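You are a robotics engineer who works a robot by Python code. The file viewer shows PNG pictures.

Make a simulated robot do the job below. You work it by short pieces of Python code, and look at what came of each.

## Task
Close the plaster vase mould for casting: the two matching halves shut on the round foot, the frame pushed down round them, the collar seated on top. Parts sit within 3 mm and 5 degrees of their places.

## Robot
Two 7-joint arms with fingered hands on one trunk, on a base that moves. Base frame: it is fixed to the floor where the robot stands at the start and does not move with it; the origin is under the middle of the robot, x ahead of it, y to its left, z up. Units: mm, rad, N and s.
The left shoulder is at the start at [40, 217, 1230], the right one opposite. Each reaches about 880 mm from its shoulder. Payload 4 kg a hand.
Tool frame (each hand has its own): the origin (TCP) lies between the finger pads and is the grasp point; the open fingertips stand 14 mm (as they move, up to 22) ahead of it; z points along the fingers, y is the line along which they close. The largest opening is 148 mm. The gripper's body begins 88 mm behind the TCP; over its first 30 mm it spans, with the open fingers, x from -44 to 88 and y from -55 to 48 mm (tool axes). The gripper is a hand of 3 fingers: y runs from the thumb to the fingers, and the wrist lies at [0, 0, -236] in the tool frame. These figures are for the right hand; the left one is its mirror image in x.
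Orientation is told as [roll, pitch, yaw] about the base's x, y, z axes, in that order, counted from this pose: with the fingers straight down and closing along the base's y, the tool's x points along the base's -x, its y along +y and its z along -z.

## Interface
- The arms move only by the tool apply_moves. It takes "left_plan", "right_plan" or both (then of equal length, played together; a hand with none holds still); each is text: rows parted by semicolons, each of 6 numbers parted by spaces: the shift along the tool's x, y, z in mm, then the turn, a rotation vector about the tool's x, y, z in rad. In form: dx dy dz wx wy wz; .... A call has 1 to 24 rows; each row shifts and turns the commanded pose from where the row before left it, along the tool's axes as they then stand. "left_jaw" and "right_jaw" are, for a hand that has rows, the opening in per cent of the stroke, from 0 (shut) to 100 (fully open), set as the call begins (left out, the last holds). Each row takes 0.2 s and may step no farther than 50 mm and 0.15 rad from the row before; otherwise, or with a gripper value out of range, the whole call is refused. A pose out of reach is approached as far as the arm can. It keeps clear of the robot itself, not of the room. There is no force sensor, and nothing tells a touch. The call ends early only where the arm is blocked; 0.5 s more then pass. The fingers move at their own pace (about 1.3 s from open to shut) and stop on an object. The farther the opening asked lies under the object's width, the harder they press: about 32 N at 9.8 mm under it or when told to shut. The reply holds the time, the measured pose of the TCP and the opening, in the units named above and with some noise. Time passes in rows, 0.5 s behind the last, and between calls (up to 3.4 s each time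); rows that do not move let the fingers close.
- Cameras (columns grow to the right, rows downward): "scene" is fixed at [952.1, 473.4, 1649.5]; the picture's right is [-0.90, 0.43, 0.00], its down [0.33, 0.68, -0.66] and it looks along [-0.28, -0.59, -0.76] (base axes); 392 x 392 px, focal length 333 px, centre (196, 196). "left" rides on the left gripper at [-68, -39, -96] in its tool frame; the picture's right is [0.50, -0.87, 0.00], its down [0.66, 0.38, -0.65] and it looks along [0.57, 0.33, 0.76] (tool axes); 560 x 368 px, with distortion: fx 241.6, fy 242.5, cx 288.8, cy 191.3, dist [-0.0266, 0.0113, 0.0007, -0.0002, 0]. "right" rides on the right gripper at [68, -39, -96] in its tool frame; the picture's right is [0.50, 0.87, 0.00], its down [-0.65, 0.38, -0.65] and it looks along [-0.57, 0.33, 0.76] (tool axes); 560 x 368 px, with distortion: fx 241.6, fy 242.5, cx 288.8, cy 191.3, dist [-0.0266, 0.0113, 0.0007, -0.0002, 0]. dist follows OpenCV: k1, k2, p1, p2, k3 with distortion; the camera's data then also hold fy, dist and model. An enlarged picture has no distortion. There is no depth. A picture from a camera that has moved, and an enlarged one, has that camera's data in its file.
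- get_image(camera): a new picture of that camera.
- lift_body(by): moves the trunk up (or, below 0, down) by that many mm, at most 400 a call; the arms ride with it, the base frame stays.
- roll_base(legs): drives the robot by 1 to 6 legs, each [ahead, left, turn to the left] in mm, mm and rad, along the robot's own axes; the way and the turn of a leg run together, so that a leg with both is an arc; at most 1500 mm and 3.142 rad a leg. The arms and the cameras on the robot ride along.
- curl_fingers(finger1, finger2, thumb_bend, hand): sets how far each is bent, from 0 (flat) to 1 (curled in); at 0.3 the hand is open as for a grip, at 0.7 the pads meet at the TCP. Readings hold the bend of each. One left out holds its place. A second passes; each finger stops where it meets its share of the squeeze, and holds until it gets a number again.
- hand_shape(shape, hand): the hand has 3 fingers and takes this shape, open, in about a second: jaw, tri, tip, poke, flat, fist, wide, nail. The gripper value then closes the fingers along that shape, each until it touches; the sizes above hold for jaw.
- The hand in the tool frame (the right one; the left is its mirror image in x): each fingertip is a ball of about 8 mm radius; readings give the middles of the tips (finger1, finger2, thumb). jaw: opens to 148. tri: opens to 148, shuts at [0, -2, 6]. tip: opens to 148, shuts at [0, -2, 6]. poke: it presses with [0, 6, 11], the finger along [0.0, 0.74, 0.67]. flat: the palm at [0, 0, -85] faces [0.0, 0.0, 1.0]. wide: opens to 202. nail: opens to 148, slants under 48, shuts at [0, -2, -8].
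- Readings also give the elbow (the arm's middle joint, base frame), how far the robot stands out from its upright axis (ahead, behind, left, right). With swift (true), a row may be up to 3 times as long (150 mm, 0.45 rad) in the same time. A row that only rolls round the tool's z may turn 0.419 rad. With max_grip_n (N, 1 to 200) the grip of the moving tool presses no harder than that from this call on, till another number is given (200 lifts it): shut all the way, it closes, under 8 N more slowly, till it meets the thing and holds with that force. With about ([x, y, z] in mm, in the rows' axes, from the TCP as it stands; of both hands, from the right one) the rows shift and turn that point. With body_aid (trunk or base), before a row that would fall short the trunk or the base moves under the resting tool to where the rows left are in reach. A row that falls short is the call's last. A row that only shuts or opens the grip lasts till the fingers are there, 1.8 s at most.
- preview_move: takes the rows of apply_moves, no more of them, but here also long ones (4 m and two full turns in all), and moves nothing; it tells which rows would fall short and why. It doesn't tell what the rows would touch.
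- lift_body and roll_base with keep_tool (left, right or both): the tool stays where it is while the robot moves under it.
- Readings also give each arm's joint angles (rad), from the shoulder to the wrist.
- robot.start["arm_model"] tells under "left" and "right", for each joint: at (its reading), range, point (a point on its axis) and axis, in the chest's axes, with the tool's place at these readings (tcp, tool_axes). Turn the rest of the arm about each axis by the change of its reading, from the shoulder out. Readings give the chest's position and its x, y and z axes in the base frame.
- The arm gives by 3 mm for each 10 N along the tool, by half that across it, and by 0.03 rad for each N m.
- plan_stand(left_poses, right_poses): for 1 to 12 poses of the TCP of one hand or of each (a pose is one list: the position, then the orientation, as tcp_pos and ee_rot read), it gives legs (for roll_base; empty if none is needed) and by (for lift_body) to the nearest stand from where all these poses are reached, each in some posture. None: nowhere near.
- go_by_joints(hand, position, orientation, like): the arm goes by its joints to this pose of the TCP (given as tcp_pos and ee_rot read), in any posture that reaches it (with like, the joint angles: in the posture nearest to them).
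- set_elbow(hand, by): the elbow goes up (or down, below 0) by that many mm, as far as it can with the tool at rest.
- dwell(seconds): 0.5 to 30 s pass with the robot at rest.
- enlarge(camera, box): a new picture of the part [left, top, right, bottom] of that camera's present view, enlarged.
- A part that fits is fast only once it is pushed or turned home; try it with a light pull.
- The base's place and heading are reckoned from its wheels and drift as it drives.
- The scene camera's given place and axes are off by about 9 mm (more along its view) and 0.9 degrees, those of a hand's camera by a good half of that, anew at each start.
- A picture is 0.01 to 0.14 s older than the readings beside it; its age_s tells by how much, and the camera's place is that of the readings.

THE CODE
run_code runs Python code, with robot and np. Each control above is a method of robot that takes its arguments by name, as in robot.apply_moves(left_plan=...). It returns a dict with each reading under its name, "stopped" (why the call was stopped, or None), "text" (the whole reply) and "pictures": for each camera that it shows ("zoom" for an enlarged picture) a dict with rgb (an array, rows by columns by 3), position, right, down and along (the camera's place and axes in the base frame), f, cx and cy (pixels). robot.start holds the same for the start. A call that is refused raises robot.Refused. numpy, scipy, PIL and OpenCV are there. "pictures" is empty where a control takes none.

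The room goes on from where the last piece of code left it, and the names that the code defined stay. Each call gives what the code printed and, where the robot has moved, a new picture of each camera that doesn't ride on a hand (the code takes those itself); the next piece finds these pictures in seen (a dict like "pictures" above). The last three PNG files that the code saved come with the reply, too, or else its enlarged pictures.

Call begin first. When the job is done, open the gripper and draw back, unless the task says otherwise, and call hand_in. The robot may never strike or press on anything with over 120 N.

Request:
begin()

```text
The code runs in /workdir/runs/start0.
time_s: 0.0
left_tcp_pos: [502.3, 120.9, 1150.2]
left_ee_rot: [0.001, 0.002, 0.003]
left_grip_width: 147.5
left_shape: jaw
left_bend: [0.3, 0.3, 0.3]
left_fingertips: [[-71.2, 41.3, 5.9], [70.8, 41.4, 6.2], [-0.4, -82.5, 6.4]]
left_joint angles: [1.909, 0.483, -1.576, 1.614, -1.99, 2.11, -1.141]
left_elbow: [356.7, 358.0, 1341.5]
right_tcp_pos: [451.0, -176.3, 1155.3]
right_ee_rot: [-0.001, 0.001, -0.001]
right_grip_width: 147.9
right_shape: jaw
right_bend: [0.3, 0.3, 0.3]
right_fingertips: [[71.2, 41.6, 5.5], [-70.6, 41.2, 6.4], [-0.2, -82.0, 6.3]]
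right_joint angles: [1.953, 0.677, -1.567, 1.861, -1.946, 2.122, 2.051]
right_elbow: [320.3, -426.3, 1342.2]
trunk travel left (down, up): [-400.0, 106.0]
robot x, y, heading: [-1.8, 4.9, -0.001]
stands out: [597.0, 276.0, 423.0, 485.0]
chest position: [5.9, -0.1, 1228.6]
chest axes: [[1.0, 0.0, -0.0048], [0.0, 1.0, 0.0003], [0.0048, -0.0003, 1.0]]
at 0 s; pictures: scene
```

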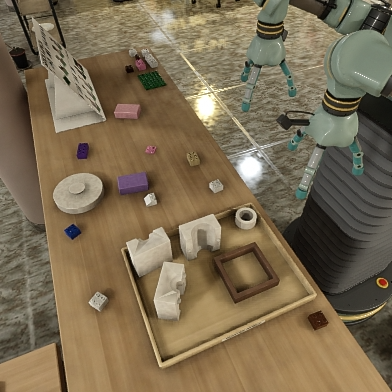

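```python
import numpy as np, json
from PIL import Image
print(robot.start.keys())
print(robot.start['text'])
print(robot.start['arm_model'])
s=robot.start['pictures']['scene']
print({k:v for k,v in s.items() if k!='rgb'})
r=robot.enlarge(camera='scene',box=[110,190,320,380])
Image.fromarray(r['pictures']['zoom']['rgb']).save('z1.png')
print({k:v for k,v in r['pictures']['zoom'].items() if k!='rgb'}, r['pictures']['zoom']['rgb'].shape)
r=robot.get_image(camera='left'); Image.fromarray(r['pictures']['left']['rgb']).save('l.png')
print({k:v for k,v in r['pictures']['left'].items() if k!='rgb'})
r=robot.get_image(camera='right'); Image.fromarray(r['pictures']['right']['rgb']).save('r.png')
```

```text
dict_keys(['stopped', 'text', 'time_s', 'left_tcp_pos', 'left_ee_rot', 'left_grip_width', 'left_shape', 'left_bend', 'left_fingertips', 'left_joint angles', 'left_elbow', 'right_tcp_pos', 'right_ee_rot', 'right_grip_width', 'right_shape', 'right_bend', 'right_fingertips', 'right_joint angles', 'right_elbow', 'trunk travel left (down, up)', 'robot x, y, heading', 'stands out', 'chest position', 'chest axes', 'pictures', 'arm_model'])
time_s: 0.0
left_tcp_pos: [502.3, 120.9, 1150.2]
left_ee_rot: [0.001, 0.002, 0.003]
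left_grip_width: 147.5
left_shape: jaw
left_bend: [0.3, 0.3, 0.3]
left_fingertips: [[-71.2, 41.3, 5.9], [70.8, 41.4, 6.2], [-0.4, -82.5, 6.4]]
left_joint angles: [1.909, 0.483, -1.576, 1.614, -1.99, 2.11, -1.141]
left_elbow: [356.7, 358.0, 1341.5]
right_tcp_pos: [451.0, -176.3, 1155.3]
right_ee_rot: [-0.001, 0.001, -0.001]
right_grip_width: 147.9
right_shape: jaw
right_bend: [0.3, 0.3, 0.3]
right_fingertips: [[71.2, 41.6, 5.5], [-70.6, 41.2, 6.4], [-0.2, -82.0, 6.3]]
right_joint angles: [1.953, 0.677, -1.567, 1.861, -1.946, 2.122, 2.051]
right_elbow: [320.3, -426.3, 1342.2]
trunk travel left (down, up): [-400.0, 106.0]
robot x, y, heading: [-1.8, 4.9, -0.001]
stands out: [597.0, 276.0, 423.0, 485.0]
chest position: [5.9, -0.1, 1228.6]
chest axes: [[1.0, 0.0, -0.0048], [0.0, 1.0, 0.0003], [0.0048, -0.0003, 1.0]]
{'left': {'at': [1.90904, 0.48328, -1.57586, 1.61443, -1.98915, 2.10975, -1.14145], 'range': [[-1.15192, 2.96706], [-0.40143, 2.56563], [-2.56563, 2.56563], [0.03491, 2.51327], [-2.86234, 2.86234], [-2.86234, 2.86234], [-3.00197, 3.00197]], 'point': [[34.1, 146.8, 0.9], [34.1, 217.0, 0.9], [125.5, 267.9, 33.5], [351.9, 360.1, 114.2], [413.3, 292.5, 135.7], [489.4, 121.6, 161.9], [489.8, 121.6, 106.9]], 'axis': [[0.0, -1.0, 0.0003], [-0.3363, 0.0003, 0.9417], [-0.8339, -0.4648, -0.2977], [0.3341, 0.0042, -0.9425], [-0.4026, 0.9048, -0.1387], [0.3554, 0.788, 0.5027], [-0.0086, 0.0007, 1.0]], 'slides': [False, False, False, False, False, False, False], 'tcp': [491.4, 121.4, -73.8], 'tool_axes': [[-1.0, -0.001, -0.0086], [-0.001, 1.0, -0.0007], [0.0086, -0.0007, -1.0]]}, 'right': {'at': [1.95372, 0.67684, -1.56696, 1.85982, -1.94604, 2.12267, 2.04989], 'range': [[-1.15192, 2.96706], [-0.40143, 2.56563], [-2.56563, 2.56563], [0.03491, 2.51327], [-2.86234, 2.86234], [-2.86234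, 2.86234], [-3.00197, 3.00197]], 'point': [[34.1, -146.0, 1.0], [34.1, -216.2, 1.1], [113.2, -284.8, 33.4], [315.1, -421.4, 116.0], [371.9, -350.5, 139.5], [437.7, -175.6, 167.1], [438.2, -175.6, 112.1]], 'axis': [[0.0, -1.0, 0.0003], [0.3781, -0.0003, -0.9258], [0.7217, -0.6262, 0.295], [-0.3803, -0.0027, 0.9249], [0.3486, 0.9258, 0.146], [-0.3951, 0.7684, -0.5034], [0.0084, 0.0001, -1.0]], 'slides': [False, False, False, False, False, False, False], 'tcp': [439.7, -175.6, -68.5], 'tool_axes': [[-1.0, -0.0001, -0.0084], [-0.0001, 1.0, 0.0001], [0.0084, 0.0001, -1.0]]}}
{'position': array([ 952.1,  473.4, 1649.5]), 'right': array([-0.9017,  0.4324,  0.    ]), 'down': array([ 0.3266,  0.681 , -0.6555]), 'along': array([-0.2834, -0.591 , -0.7552]), 'f': 333.3, 'cx': 196.0, 'cy': 196.0, 'age_s': 0.045}
{'position': array([ 952.1,  473.4, 1649.5]), 'right': array([-0.9017,  0.4324,  0.    ]), 'down': array([ 0.3266,  0.681 , -0.6555]), 'along': array([-0.2834, -0.591 , -0.7552]), 'f': 622.2, 'cx': 160.5, 'cy': 29.9, 'age_s': 0.045} (392, 392, 3)
{'position': array([ 569.7,   81.8, 1245.3]), 'right': array([-0.4994, -0.8663,  0.0009]), 'down': array([-0.6544,  0.3779,  0.6549]), 'along': array([-0.5677,  0.3265, -0.7557]), 'f': 241.6, 'cx': 288.8, 'cy': 191.3, 'fy': 242.5, 'dist': array([-0.0266,  0.0113,  0.0007, -0.0002,  0.    ]), 'model': 'radial', 'age_s': 0.021}
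at 0 s; pictures: z1.png, l.png, r.png
```

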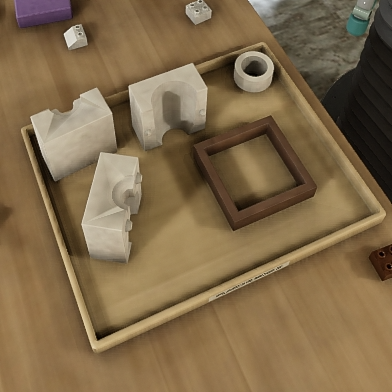

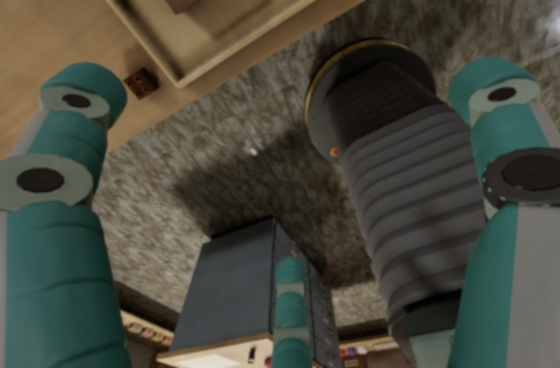

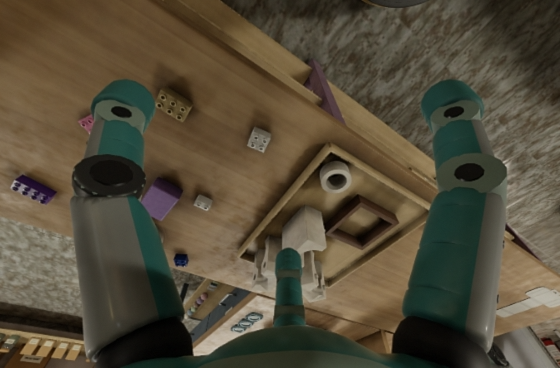

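```python
def Z(cam,box,name,up=2):
    r=robot.enlarge(camera=cam,box=box)
    p=r['pictures']['zoom']
    im=Image.fromarray(p['rgb'])
    if up!=1: im=im.resize((im.width*up,im.height*up),Image.LANCZOS)
    im.save(name)
    return p
p1=Z('scene',[45,160,115,230],'z1.png')
p2=Z('scene',[120,205,230,325],'z2.png')
p3=Z('scene',[200,195,300,345],'z3.png')
```

```text
at 0 s; pictures: z1.png, z2.png, z3.png
```

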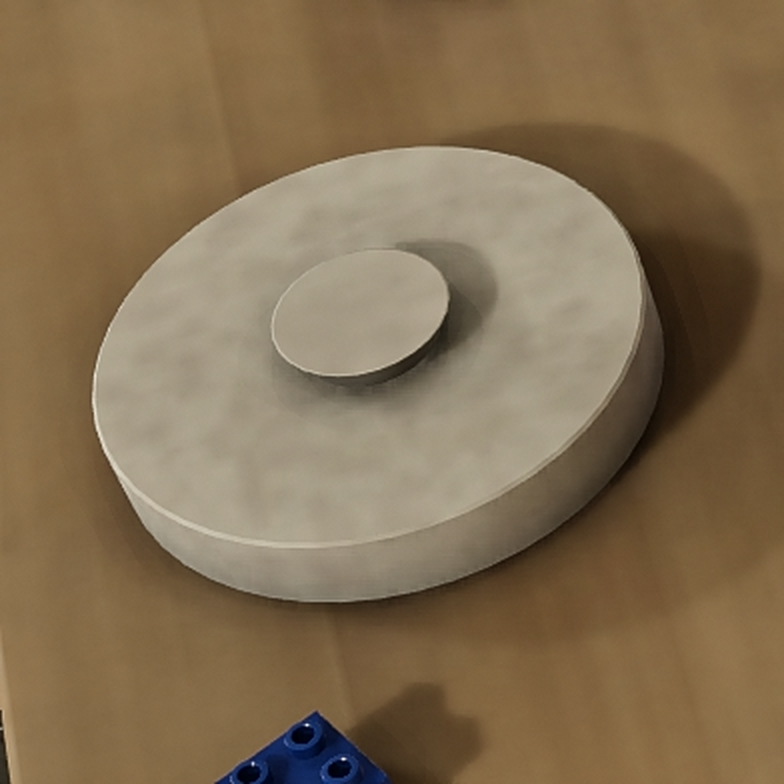

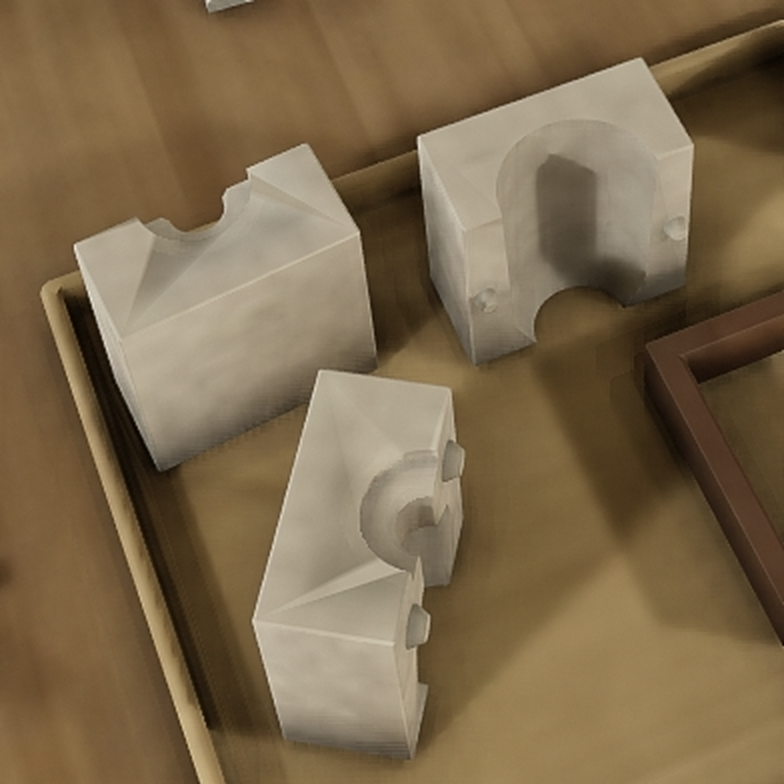

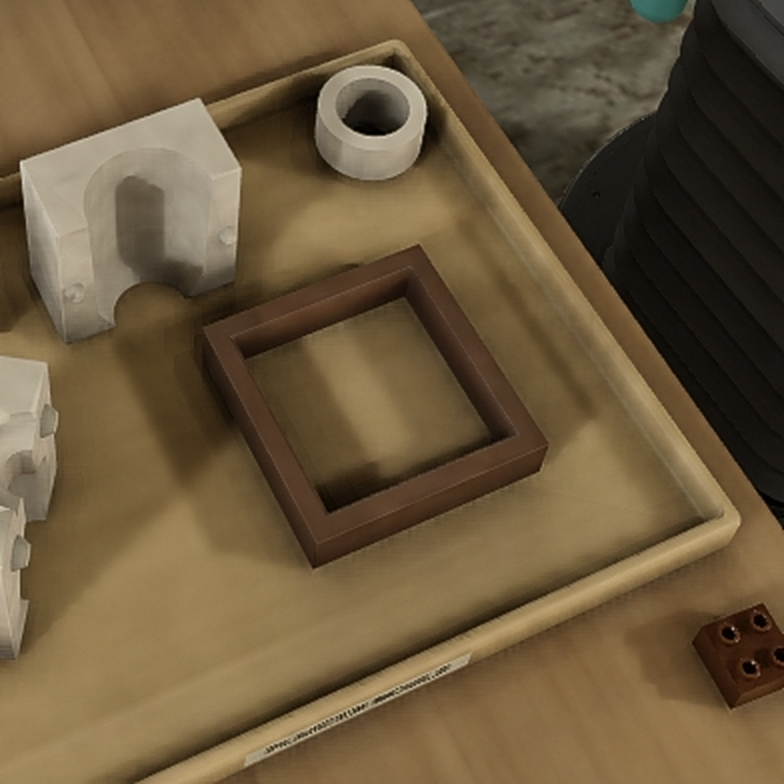

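```python
p1=Z('scene',[215,305,275,345],'z1.png')
p2=Z('scene',[122,220,182,280],'z2.png')
p3=Z('scene',[140,258,205,323],'z3.png')
```

```text
at 0 s; pictures: z1.png, z2.png, z3.png
```

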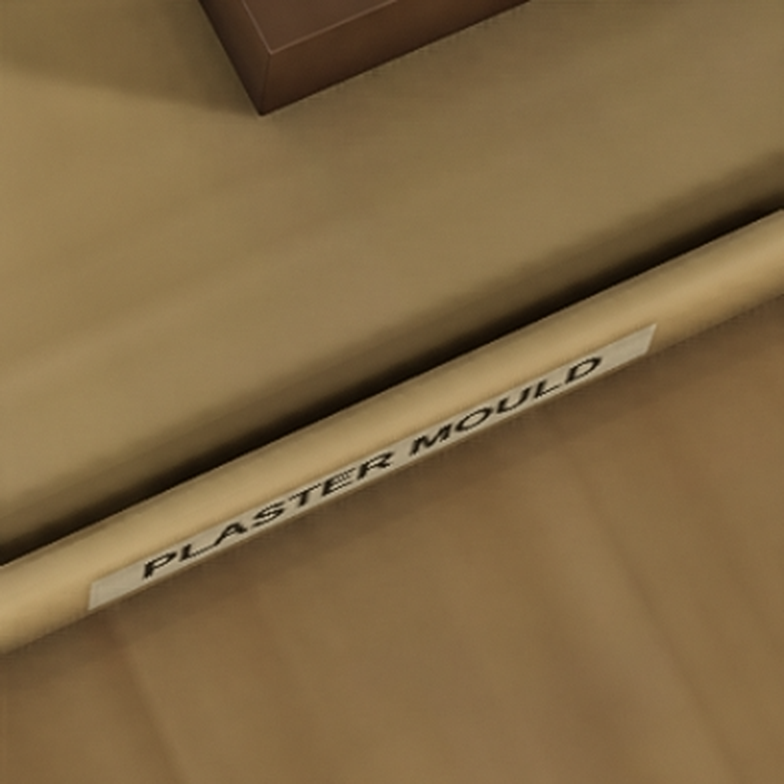

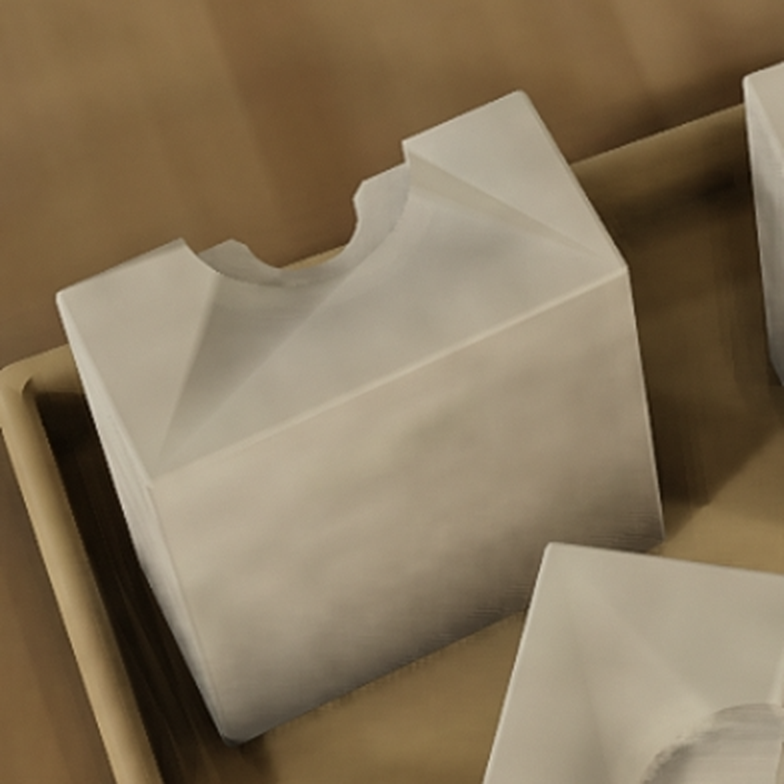

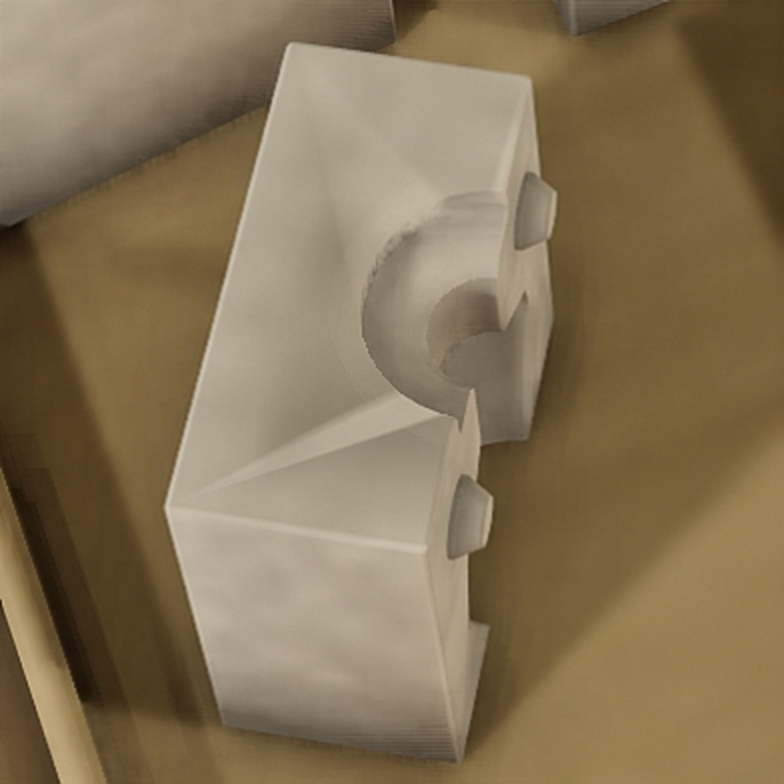

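```python
import cv2
from scipy.spatial.transform import Rotation as Rot
R0=np.diag([-1.,1,-1])
def rpy2R(e): return Rot.from_euler('xyz',e).as_matrix()@R0
def R2rpy(R): return Rot.from_matrix(R@R0).as_euler('xyz')
def camR(p):
    M=np.array([p['right'],p['down'],p['along']],float)
    U,S,Vt=np.linalg.svd(M); return U@Vt
def Kof(p): return np.array([[p['f'],0,p['cx']],[0,p.get('fy',p['f']),p['cy']],[0,0,1.]])
def ray(p,uv):
    uv=np.array(uv,float)
    if 'dist' in p and p['dist'] is not None:
        n=cv2.undistortPoints(uv.reshape(1,1,2),Kof(p),np.array(p['dist'],float)).ravel()
    else: n=np.array([(uv[0]-p['cx'])/p['f'],(uv[1]-p['cy'])/p.get('fy',p['f'])])
    d=camR(p).T@np.array([n[0],n[1],1.]); return np.array(p['position'],float),d/np.linalg.norm(d)
def onz(p,uv,z):
    o,d=ray(p,uv); return o+d*(z-o[2])/d[2]
def proj(p,X):
    X=np.atleast_2d(np.array(X,float)); c=(X-p['position'])@camR(p).T
    dist=np.array(p['dist'],float) if 'dist' in p and p['dist'] is not None else np.zeros(5)
    uv,_=cv2.projectPoints(c,np.zeros(3),np.zeros(3),Kof(p),dist); return uv.reshape(-1,2)
def tri(obs):
    A=np.zeros((3,3));b=np.zeros(3);rs=[]
    for p,uv in obs:
        o,d=ray(p,uv);M=np.eye(3)-np.outer(d,d);A+=M;b+=M@o;rs.append((o,M))
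    X=np.linalg.solve(A,b)
    return X,[round(float(np.linalg.norm(M@(X-o))),1) for o,M in rs]
def upv(p,k=2):
    q=dict(p); q['f']=p['f']*k; q['cx']=(p['cx']+.5)*k-.5; q['cy']=(p['cy']+.5)*k-.5
    if 'fy' in p: q['fy']=p['fy']*k
    q['rgb']=np.array(Image.fromarray(p['rgb']).resize((p['rgb'].shape[1]*k,p['rgb'].shape[0]*k),Image.LANCZOS))
    return q
def Z(cam,box,name,up=2):
    p=upv(robot.enlarge(camera=cam,box=[int(b) for b in box])['pictures']['zoom'],up)
    Image.fromarray(p['rgb']).save(name); return p
def G(cam,name,up=2):
    p=upv(robot.get_image(camera=cam)['pictures'][cam],up)
    Image.fromarray(p['rgb']).save(name); return p
np.set_printoptions(precision=3,suppress=True,linewidth=150)
S0=robot.start['pictures']['scene']
zs=Z('scene',[110,190,320,380],'z1.png',3)
zr=Z('right',[230,120,450,310],'z2.png',2)
print(zr['rgb'].shape)
```

```text
(738, 1120, 3)
at 0 s; pictures: z1.png, z2.png
```

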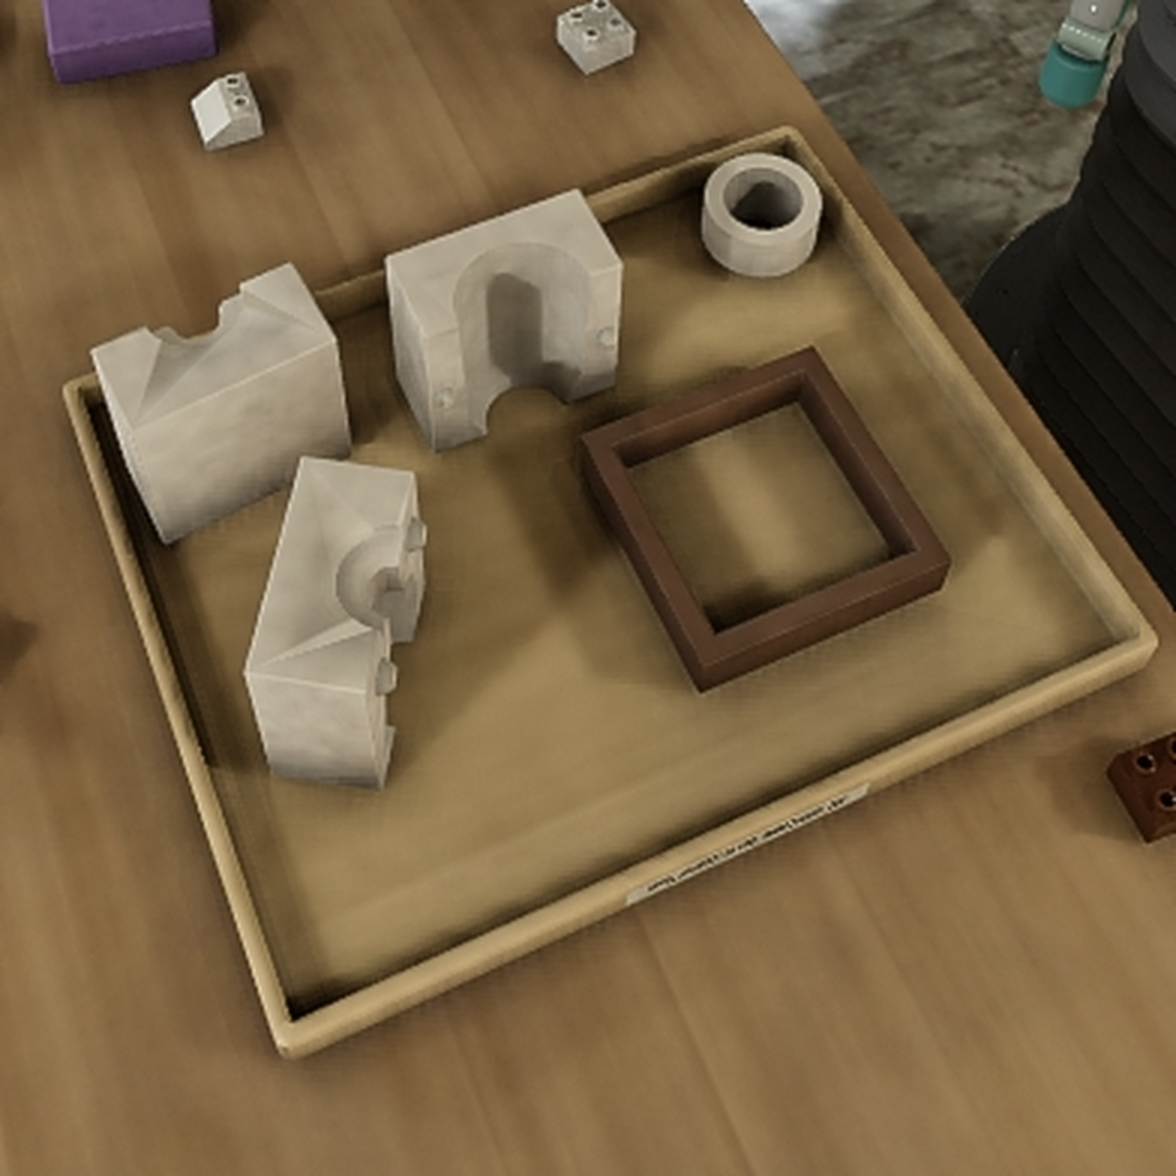

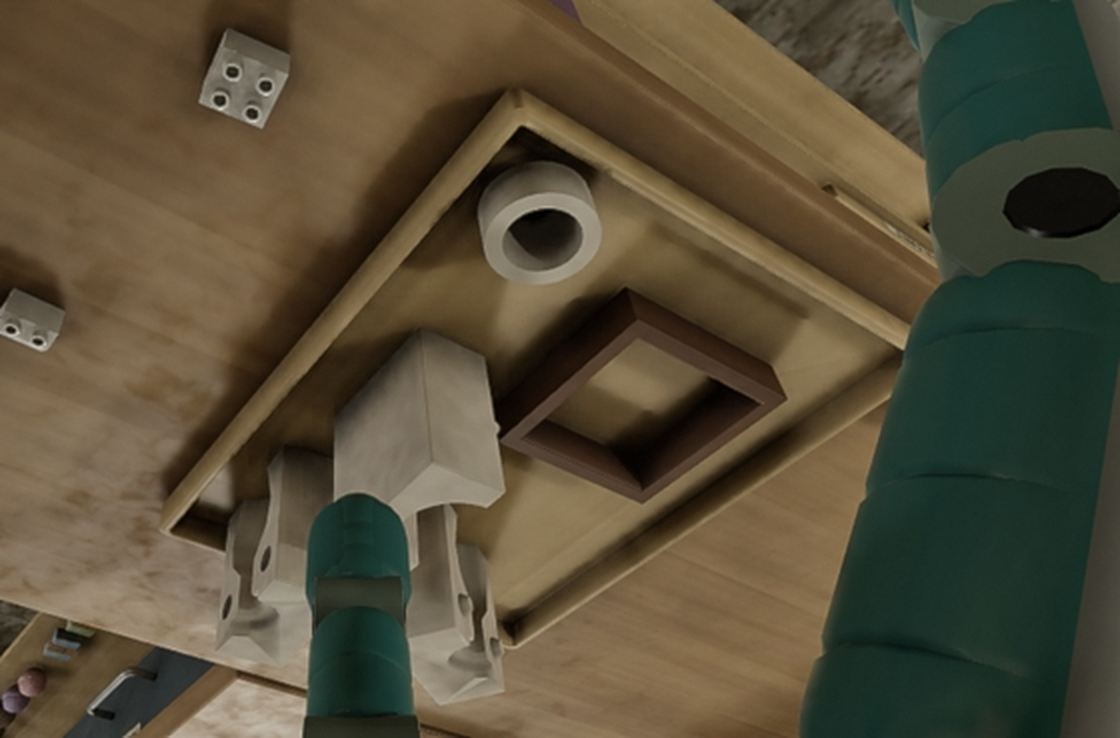

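```python
pts={'collar top':((762,194),(542,239)),'frame c1':((812,347),(636,316)),'frame c2':((949,560),(787,398)),'frame c3':((703,663),(642,503)),'frame c4':((582,436),(499,441)),
'tray c1':((788,132),(515,97)),'tray c2':((70,390),(165,528)),'C top':((579,191),(433,461)),'C top2':((622,263),(504,491))}
for k,(a,b) in pts.items(): print(k,*tri([(zs,a),(zr,b)]))
```

```text
collar top [576.389   4.399 896.945] [6.7, 6.7]
frame c1 [598.975  88.066 885.811] [7.9, 7.9]
frame c2 [605.415 209.901 885.414] [8.8, 8.8]
frame c3 [726.395 203.684 885.198] [7.8, 7.8]
frame c4 [720.686  83.522 886.362] [6.8, 6.8]
tray c1 [529.42  -41.589 872.   ] [7.1, 7.1]
tray c2 [926.162 -53.398 872.847] [5.4, 5.4]
C top [682.331   4.14  958.912] [5.3, 5.3]
C top2 [684.445  49.38  959.072] [5.7, 5.7]
at 0 s; pictures: none, as the robot has not moved
```

```python
for k,uv,z in [('foot',(78,189),885),('tab L1',(65,390),850),('tab L2',(26,70),850),('tab R1',(365,392),850),('tab R2',(140,50),850),('tab R3',(285,235),850),('purple',(133,180),875),('blue',(72,230),870),('white',(98,298),870),('white2',(151,199),865),('other table',(55,343),850),('base btn',(383,283),200),('pink',(127,109),870)]:
    print(k,onz(S0,uv,z))
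for k,uv in [('A1',(93,353)),('A2',(290,265)),('A3',(336,340)),('A4',(133,433)),('B1',(302,459)),('B2',(414,472)),('B3',(364,692)),('B4',(247,671)),('C1',(387,257)),('C2',(579,191)),('C3',(622,263)),('C4',(425,335))]:
    print(k,onz(zs,uv,955))
Z('scene',[0,0,392,392],'z1.png',3)
G('right','r.png');G('left','l.png');
```

```text
foot [ 981.954 -308.58   885.   ]
tab L1 [1135.713  216.961  850.   ]
tab L2 [ 1035.659 -1210.901   850.   ]
tab R1 [567.609 493.5   850.   ]
tab R2 [  482.467 -1169.598   850.   ]
tab R3 [485.068  92.953 850.   ]
purple [ 814.424 -281.501  875.   ]
blue [1033.036 -173.674  870.   ]
white [1018.685   57.671  870.   ]
white2 [ 788.489 -189.628  865.   ]
other table [1137.42   110.816  850.   ]
base btn [-149.608  206.339  200.   ]
pink [ 709.241 -671.952  870.   ]
A1 [911.633  -6.542 955.   ]
A2 [816.054 -13.197 955.   ]
A3 [812.808  33.339 955.   ]
A4 [908.706  39.364 955.   ]
B1 [848.629  82.029 955.   ]
B2 [808.677 108.009 955.   ]
B3 [865.162 186.575 955.   ]
B4 [902.762 159.193 955.   ]
C1 [774.394   1.813 955.   ]
C2 [677.549   5.909 955.   ]
C3 [679.098  51.243 955.   ]
C4 [776.292  47.939 955.   ]
at 0 s; pictures: z1.png, r.png, l.png
```

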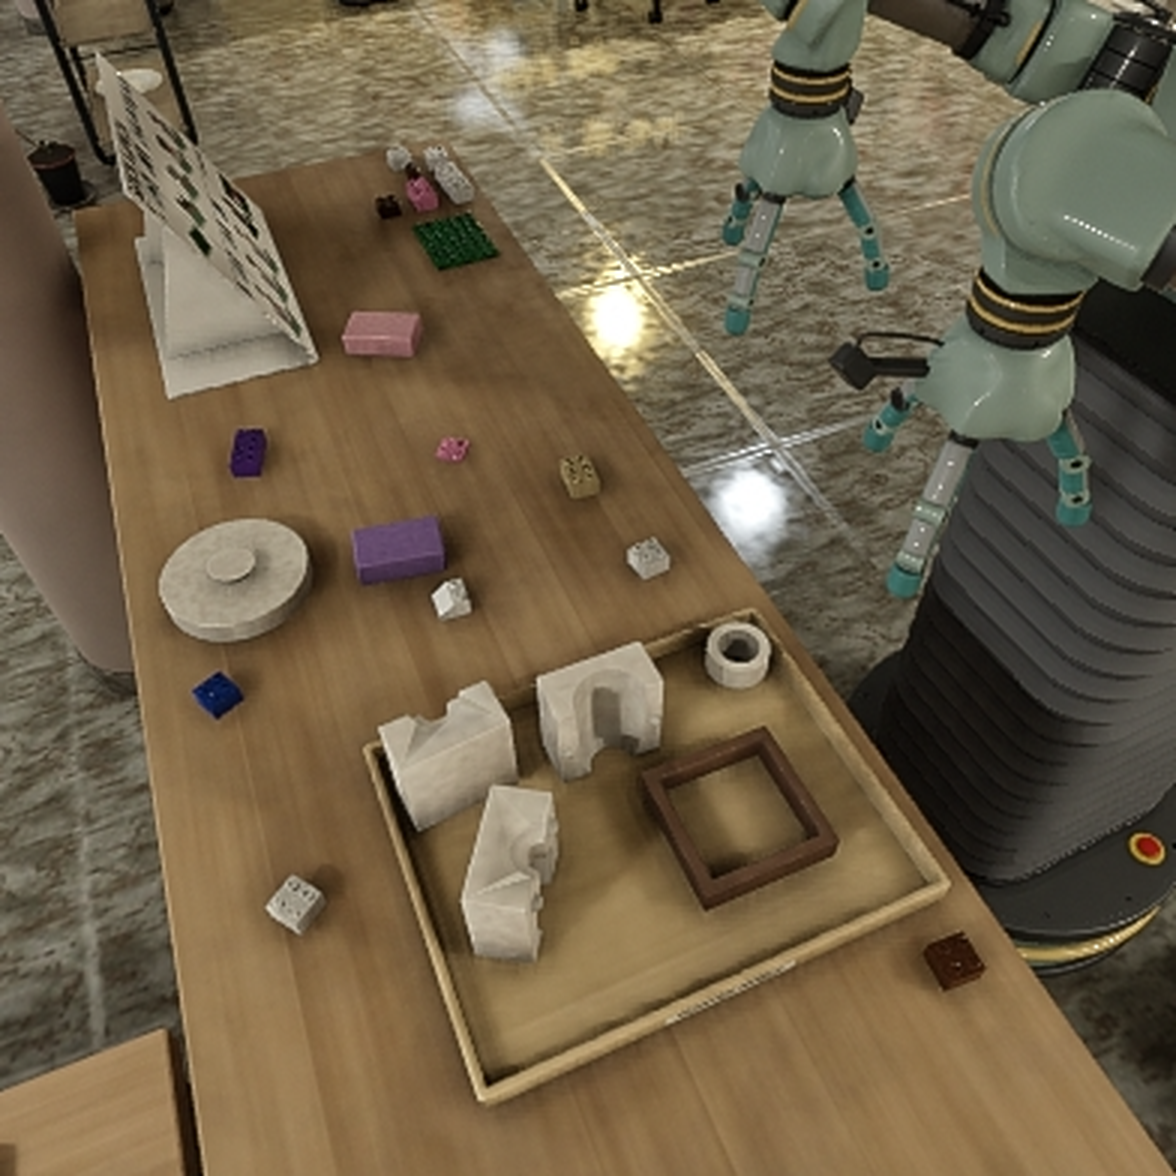

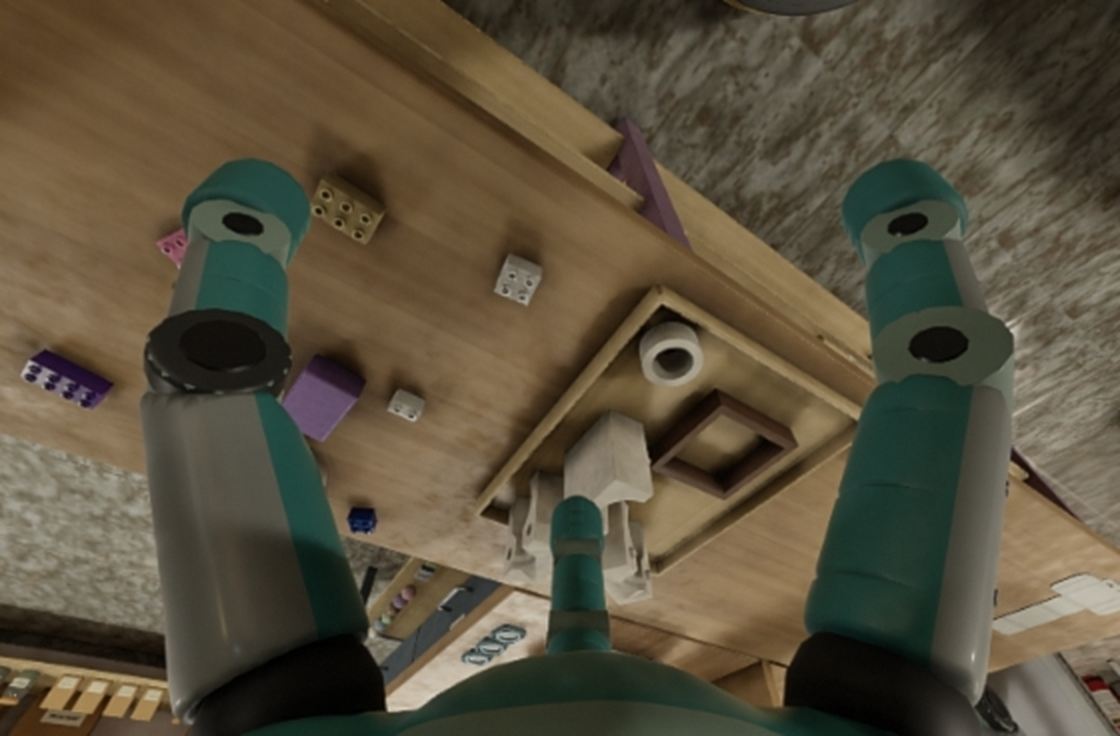

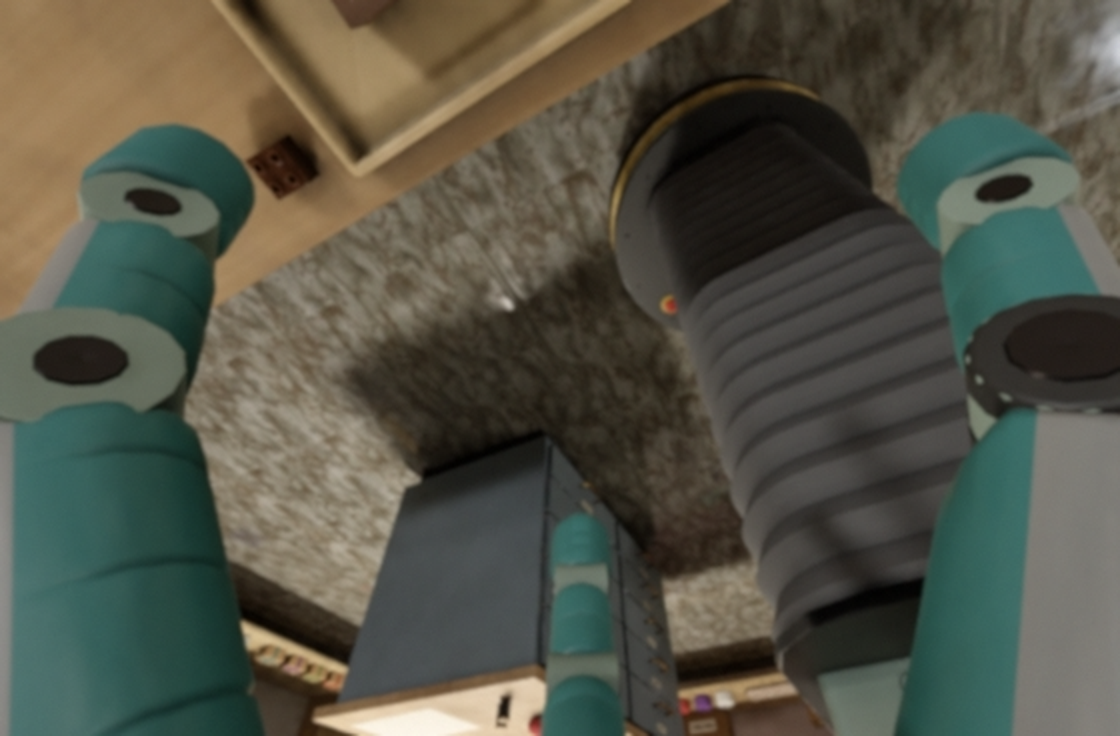

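```python
gl=G('left','l.png'); gr=G('right','r.png')
for uv in [(546,436),(425,475),(650,560)]: print('cab',onz(gl,uv,0))
print('cab top',[onz(gl,(543,668),z) for z in (700,800,900)])
for uv in [(220,305),(730,0),(470,160)]: print('table edge L',onz(gl,uv,850))
for uv in [(625,120),(610,168)]: print('leg',onz(gr,uv,0))
for uv in [(300,0),(690,250),(860,390)]: print('table edge R',onz(gr,uv,850))
print('handle',[onz(gr,(825,338),z) for z in (700,750,800)])
print('shelf',[onz(gr,(440,0),z) for z in (0,100,200,300)])
for uv in [(612,220),(650,130),(750,78),(820,98)]: print('base',onz(gl,uv,150), np.hypot(*onz(gl,uv,150)[:2]))
r=robot.plan_stand(right_poses=[[982,-309,1000,0,0,0],[982,-309,1120,0,0,0],[862,13,950,0,0,0],[856,134,950,0,0,0],[662,146,880,0,0,0]])
print(r['text'])
```

```text
cab [-532.938  855.733    0.   ]
cab [-481.879 1409.978    0.   ]
cab [-1558.497   891.312     0.   ]
cab top [array([-789.295,  989.529,  700.   ]), array([-540.075,  823.065,  800.   ]), array([-290.856,  656.601,  900.   ])]
table edge L [530.149 500.431 850.   ]
table edge L [507.321   3.633 850.   ]
table edge L [512.971 211.095 850.   ]
leg [559.535  12.265   0.   ]
leg [668.345  39.632   0.   ]
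table edge R [ 486.057 -367.865  850.   ]
table edge R [497.646 -35.456 850.   ]
table edge R [533.297 233.93  850.   ]
handle [array([548.928, 278.805, 700.   ]), array([533.856, 233.861, 750.   ]), array([518.785, 188.917, 800.   ])]
shelf [array([ 562.299, -439.579,    0.   ]), array([ 547.956, -421.728,  100.   ]), array([ 533.613, -403.877,  200.   ]), array([ 519.271, -386.026,  300.   ])]
base [141.328 236.461 150.   ] 275.4770999941128
base [272.686  79.498 150.   ] 284.03818816139443
base [ 260.84  -129.612  150.   ] 291.267173360378
base [ 157.591 -241.681  150.   ] 288.5212098315933
legs: [[225.0, -75.0, 0.0], [0.0, 0.0, 1.047]]
by: 0.0
at 0 s; pictures: scene, l.png, r.png
```

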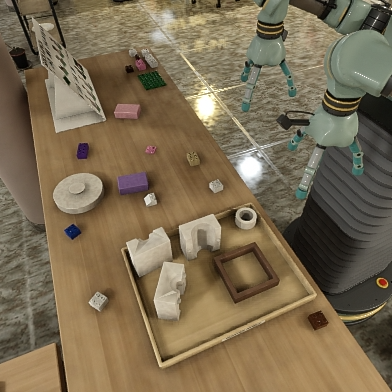

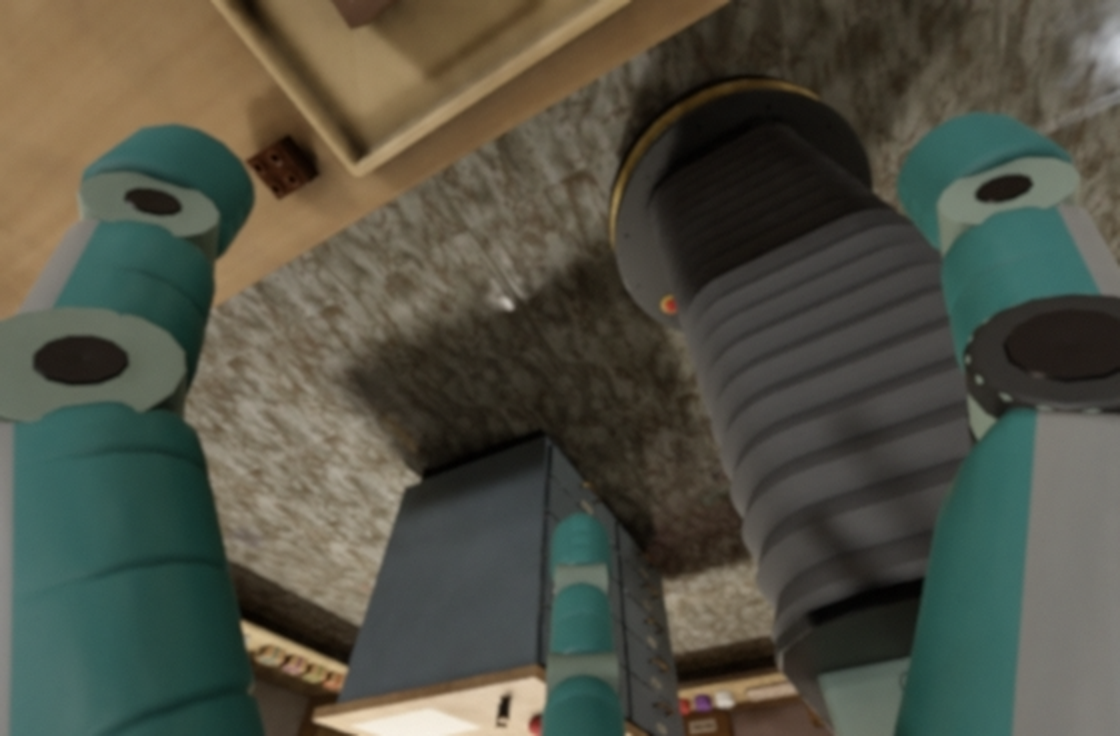

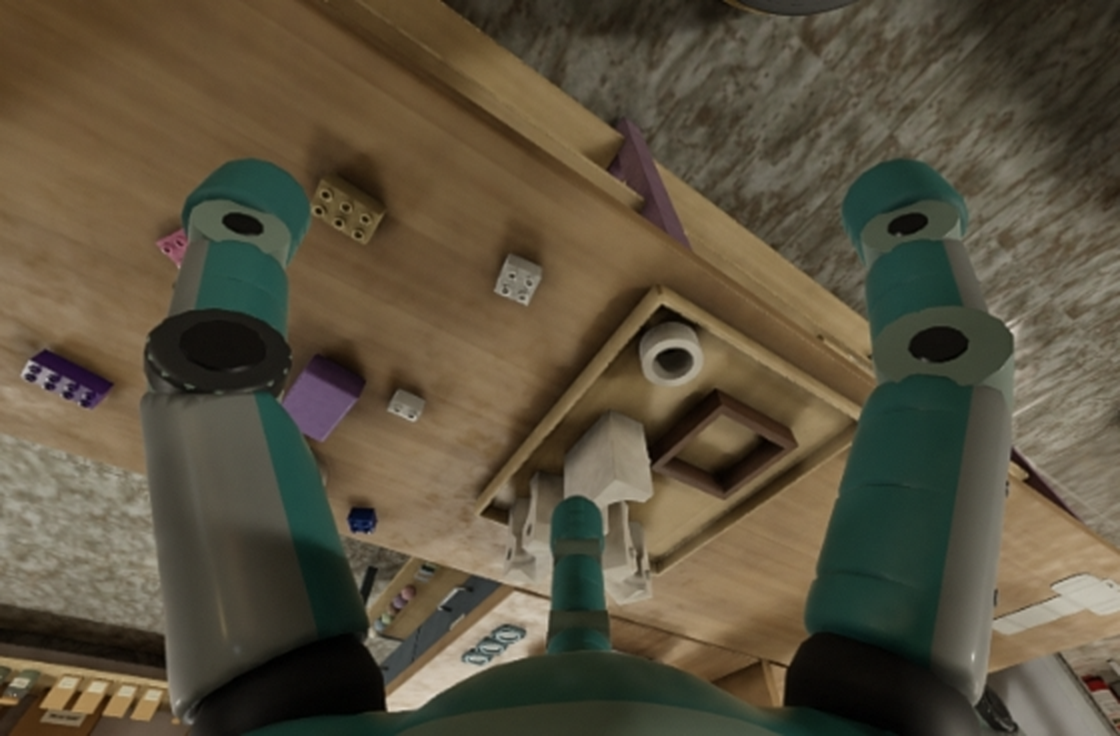

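```python
r=robot.roll_base(legs=[[165,-175,0],[0,0,1.2]])
print(r['text'])
gr=G('right','r.png'); gl=G('left','l.png')
```

```text
time_s: 4.7
left_tcp_pos: [221.4, 340.3, 1150.0]
left_ee_rot: [-0.003, 0.001, 1.218]
left_grip_width: 147.5
left_shape: jaw
left_bend: [0.3, 0.3, 0.3]
left_fingertips: [[-71.2, 41.3, 5.9], [70.8, 41.4, 6.2], [-0.4, -82.5, 6.4]]
left_joint angles: [1.909, 0.483, -1.576, 1.614, -1.988, 2.11, -1.141]
left_elbow: [-50.9, 289.7, 1340.4]
right_tcp_pos: [481.2, 186.8, 1154.5]
right_ee_rot: [-0.001, 0.0, 1.215]
right_grip_width: 147.9
right_shape: jaw
right_bend: [0.3, 0.3, 0.3]
right_fingertips: [[71.2, 41.6, 5.5], [-70.6, 41.2, 6.4], [-0.2, -82.0, 6.3]]
right_joint angles: [1.953, 0.677, -1.567, 1.861, -1.946, 2.124, 2.051]
right_elbow: [670.8, -17.4, 1343.9]
trunk travel left (down, up): [-400.0, 106.0]
robot x, y, heading: [162.3, -172.0, 1.213]
stands out: [597.0, 276.0, 424.0, 484.0]
chest position: [163.2, -169.0, 1227.9]
chest axes: [[0.3463, 0.9381, -0.0048], [-0.9381, 0.3463, -0.0003], [0.0014, 0.0046, 1.0]]
at 5 s; pictures: scene, r.png, l.png
```

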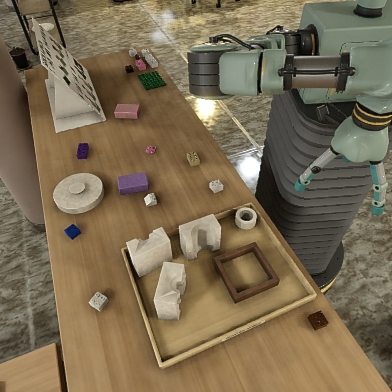

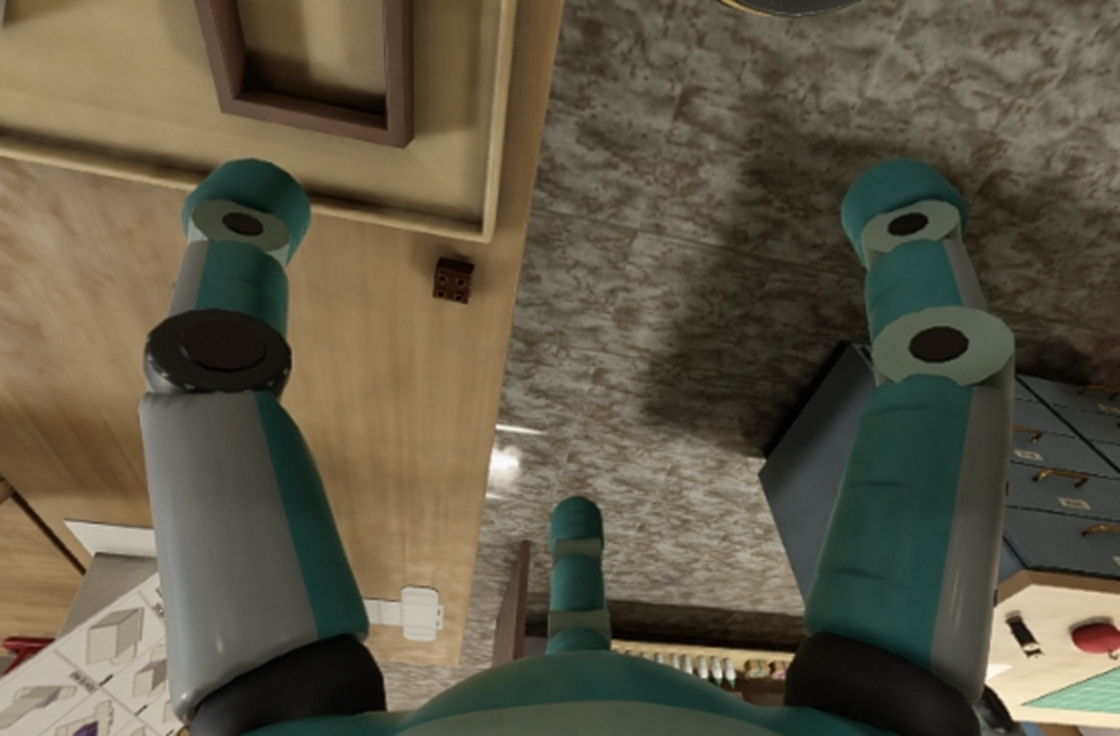

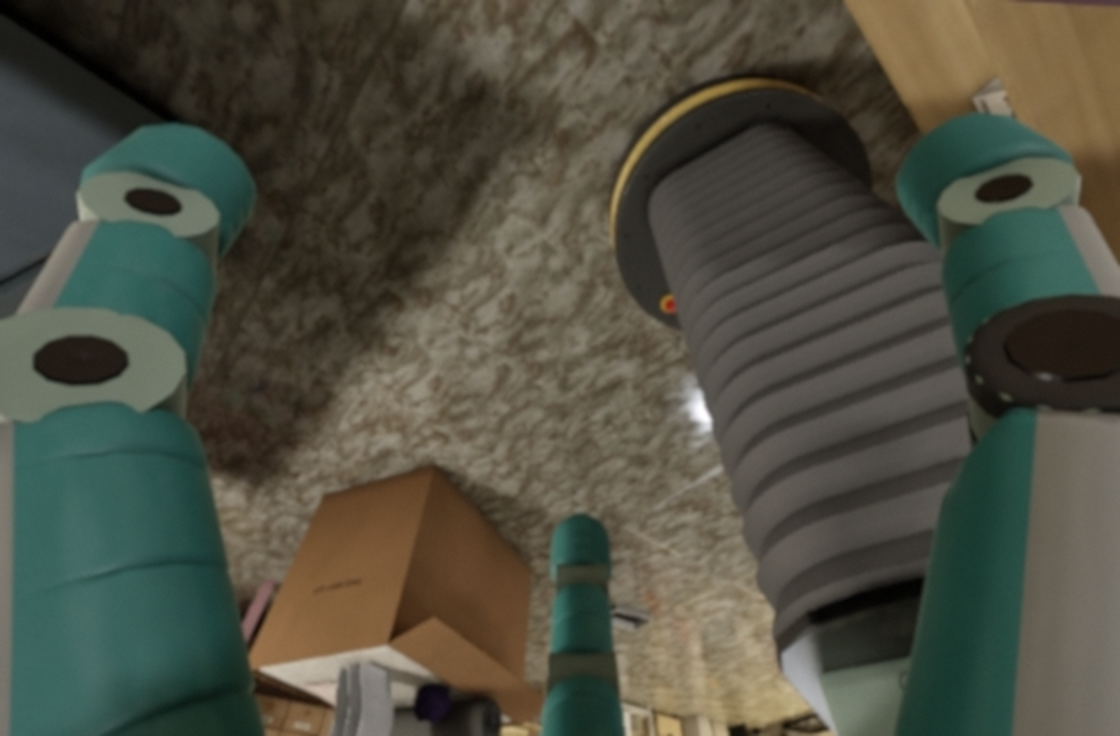

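```python
h=1.213
r=robot.roll_base(legs=[[30*np.cos(h),-30*np.sin(h),0]])
ST=r
def pose(r=None,hand='right'):
    r=r or ST
    return np.array(r[hand+'_tcp_pos'],float),rpy2R(r[hand+'_ee_rot'])
def rows_to(p0,R0_,p1,R1,step=40,astep=0.12,nmin=1):
    w=Rot.from_matrix(R0_.T@R1).as_rotvec()
    n=int(max(nmin,np.ceil(np.linalg.norm(p1-p0)/step),np.ceil(np.linalg.norm(w)/astep)))
    rows=[];R=R0_.copy()
    for i in range(n):
        rows.append(np.r_[R.T@((p1-p0)/n),w/n]); R=R@Rot.from_rotvec(w/n).as_matrix()
    return rows
def fmt(rows): return '; '.join(' '.join('%.4f'%v for v in r) for r in rows)
def show(r=None):
    r=r or ST
    print('t',r['time_s'],'pos',r['right_tcp_pos'],'rot',r['right_ee_rot'],'w',r['right_grip_width'],'q',r['right_joint angles'],'el',r['right_elbow'],'stop',r['stopped'])
def Rd(yaw,pitch=0,roll=0): return rpy2R([roll,pitch,yaw])
def prev(p1,R1):
    p0,Rc=pose(); rows=rows_to(p0,Rc,np.array(p1,float),R1,step=100,astep=.3)
    print(robot.preview_move(right_plan=fmt(rows))['text'])
def mv(p1,R1=None,step=40,astep=0.12,jaw=None,nmin=1,verbose=True,**kw):
    global ST
    p0,Rc=pose(); R1=Rc if R1 is None else R1
    rows=rows_to(p0,Rc,np.array(p1,float),R1,step,astep,nmin)
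    for i in range(0,len(rows),24):
        a=dict(right_plan=fmt(rows[i:i+24]),**kw)
        if jaw is not None: a['right_jaw']=jaw
        ST=robot.apply_moves(**a)
        if ST['stopped']: print('STOPPED',ST['stopped']); break
    if verbose: show()
    return ST
print(r['robot x, y, heading']); show()
for yaw in (1.2,0.5,0,-1):
    print(yaw); prev([982,-309,1100],Rd(yaw))
```

```text
[193.9, -172.5, 1.216]
t 6.4 pos [514.5, 186.3, 1155.9] rot [0.0, 0.0, 1.215] w 147.9 q [1.953, 0.677, -1.566, 1.862, -1.946, 2.122, 2.051] el [697.7, -18.4, 1341.6] stop None
1.2
every row is in reach
right fingertips at the last pose, as now bent (base frame): [[918.0, -360.0, 1094.0], [969.0, -227.0, 1094.0], [1058.0, -338.0, 1094.0]]
0.5
every row is in reach
right fingertips at the last pose, as now bent (base frame): [[900.0, -307.0, 1094.0], [1024.0, -238.0, 1094.0], [1021.0, -380.0, 1094.0]]
0
every row is in reach
right fingertips at the last pose, as now bent (base frame): [[910.0, -268.0, 1094.0], [1052.0, -268.0, 1094.0], [982.0, -391.0, 1094.0]]
-1
every row is in reach
right fingertips at the last pose, as now bent (base frame): [[977.0, -227.0, 1094.0], [1054.0, -346.0, 1094.0], [912.0, -353.0, 1094.0]]
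at 6 s; pictures: scene
```

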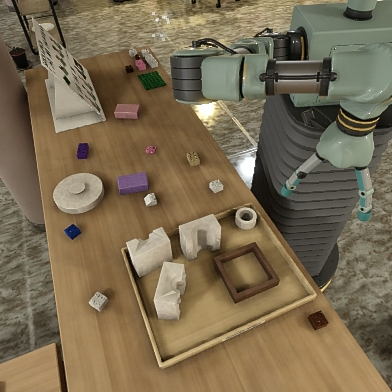

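```python
def upv(p,k=2):
    q=dict(p); q['f']=p['f']*k; q['cx']=p['cx']*k-.5; q['cy']=p['cy']*k-.5
    if 'fy' in p: q['fy']=p['fy']*k
    q['raw']=p['rgb']
    q['rgb']=np.array(Image.fromarray(p['rgb']).resize((p['rgb'].shape[1]*k,p['rgb'].shape[0]*k),Image.LANCZOS)) if k!=1 else p['rgb']
    return q
def Z(cam,box,name=None,up=2):
    r=robot.enlarge(camera=cam,box=[int(round(b)) for b in box])
    p=upv(r['pictures']['zoom'],up); p['cam']=cam
    if name: Image.fromarray(p['rgb']).save(name)
    return p
VIEWS=[]
def viewpose(T,yaw,z,ang=0.42):
    az=yaw+np.radians(30); h=z+96-T[2]
    off=h*np.tan(ang)-78
    return np.array([T[0]-off*np.cos(az),T[1]-off*np.sin(az),z]),Rd(yaw)
def snap(name=None,box=(135,10,435,200)):
    p=Z('right',box,name); p['st']=ST; VIEWS.append(p); return p
def sheet(ps,name,cols=2,w=760):
    ims=[Image.fromarray(p['rgb'] if isinstance(p,dict) else p) for p in ps]
    ims=[i.resize((w,int(i.height*w/i.width)),Image.LANCZOS) for i in ims]
    h=max(i.height for i in ims); rows=(len(ims)+cols-1)//cols
    S=Image.new('RGB',(cols*w,rows*h))
    for k,i in enumerate(ims): S.paste(i,((k%cols)*w,(k//cols)*h))
    S.save(name)
for T,yaw,z in [((660,110,880),1.2,1100),((660,110,880),0.2,1100),((830,60,900),0.2,1100),((830,60,900),1.2,1100)]:
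    mv(*viewpose(T,yaw,z)); robot.dwell(seconds=0.5); p=snap()
print({k:v for k,v in p.items() if k not in('rgb','raw','st')})
sheet(VIEWS,'s.png')
```

```text
t 8.3 pos [673.8, 48.9, 1098.2] rot [0.001, 0.002, 1.211] w 147.9 q [1.99, 1.271, -1.703, 2.098, -2.079, 2.157, 1.669] el [770.6, -210.9, 1280.6] stop None
t 12.0 pos [606.5, 67.5, 1101.6] rot [0.0, -0.001, 0.191] w 147.9 q [1.838, 1.127, -1.504, 2.203, -2.059, 2.175, 2.937] el [766.5, -155.8, 1285.1] stop None
t 14.0 pos [793.3, 23.5, 1101.3] rot [-0.002, 0.002, 0.199] w 147.9 q [1.951, 1.386, -1.669, 1.775, -2.29, 2.306, 2.143] el [770.8, -248.2, 1262.7] stop None
t 16.9 pos [834.9, 7.2, 1099.0] rot [0.001, -0.003, 1.203] w 147.9 q [2.023, 1.415, -1.756, 1.649, -2.32, 2.297, 0.984] el [770.2, -260.0, 1265.1] stop None
{'position': array([ 847.2,  -70.7, 1195.8]), 'right': array([-0.988, -0.155,  0.002]), 'down': array([-0.116,  0.747,  0.655]), 'along': array([-0.102,  0.647, -0.756]), 'f': 887.2, 'cx': 573.3, 'cy': 689.9, 'age_s': 0.05, 'cam': 'right'}
at 17 s; pictures: scene, s.png
```

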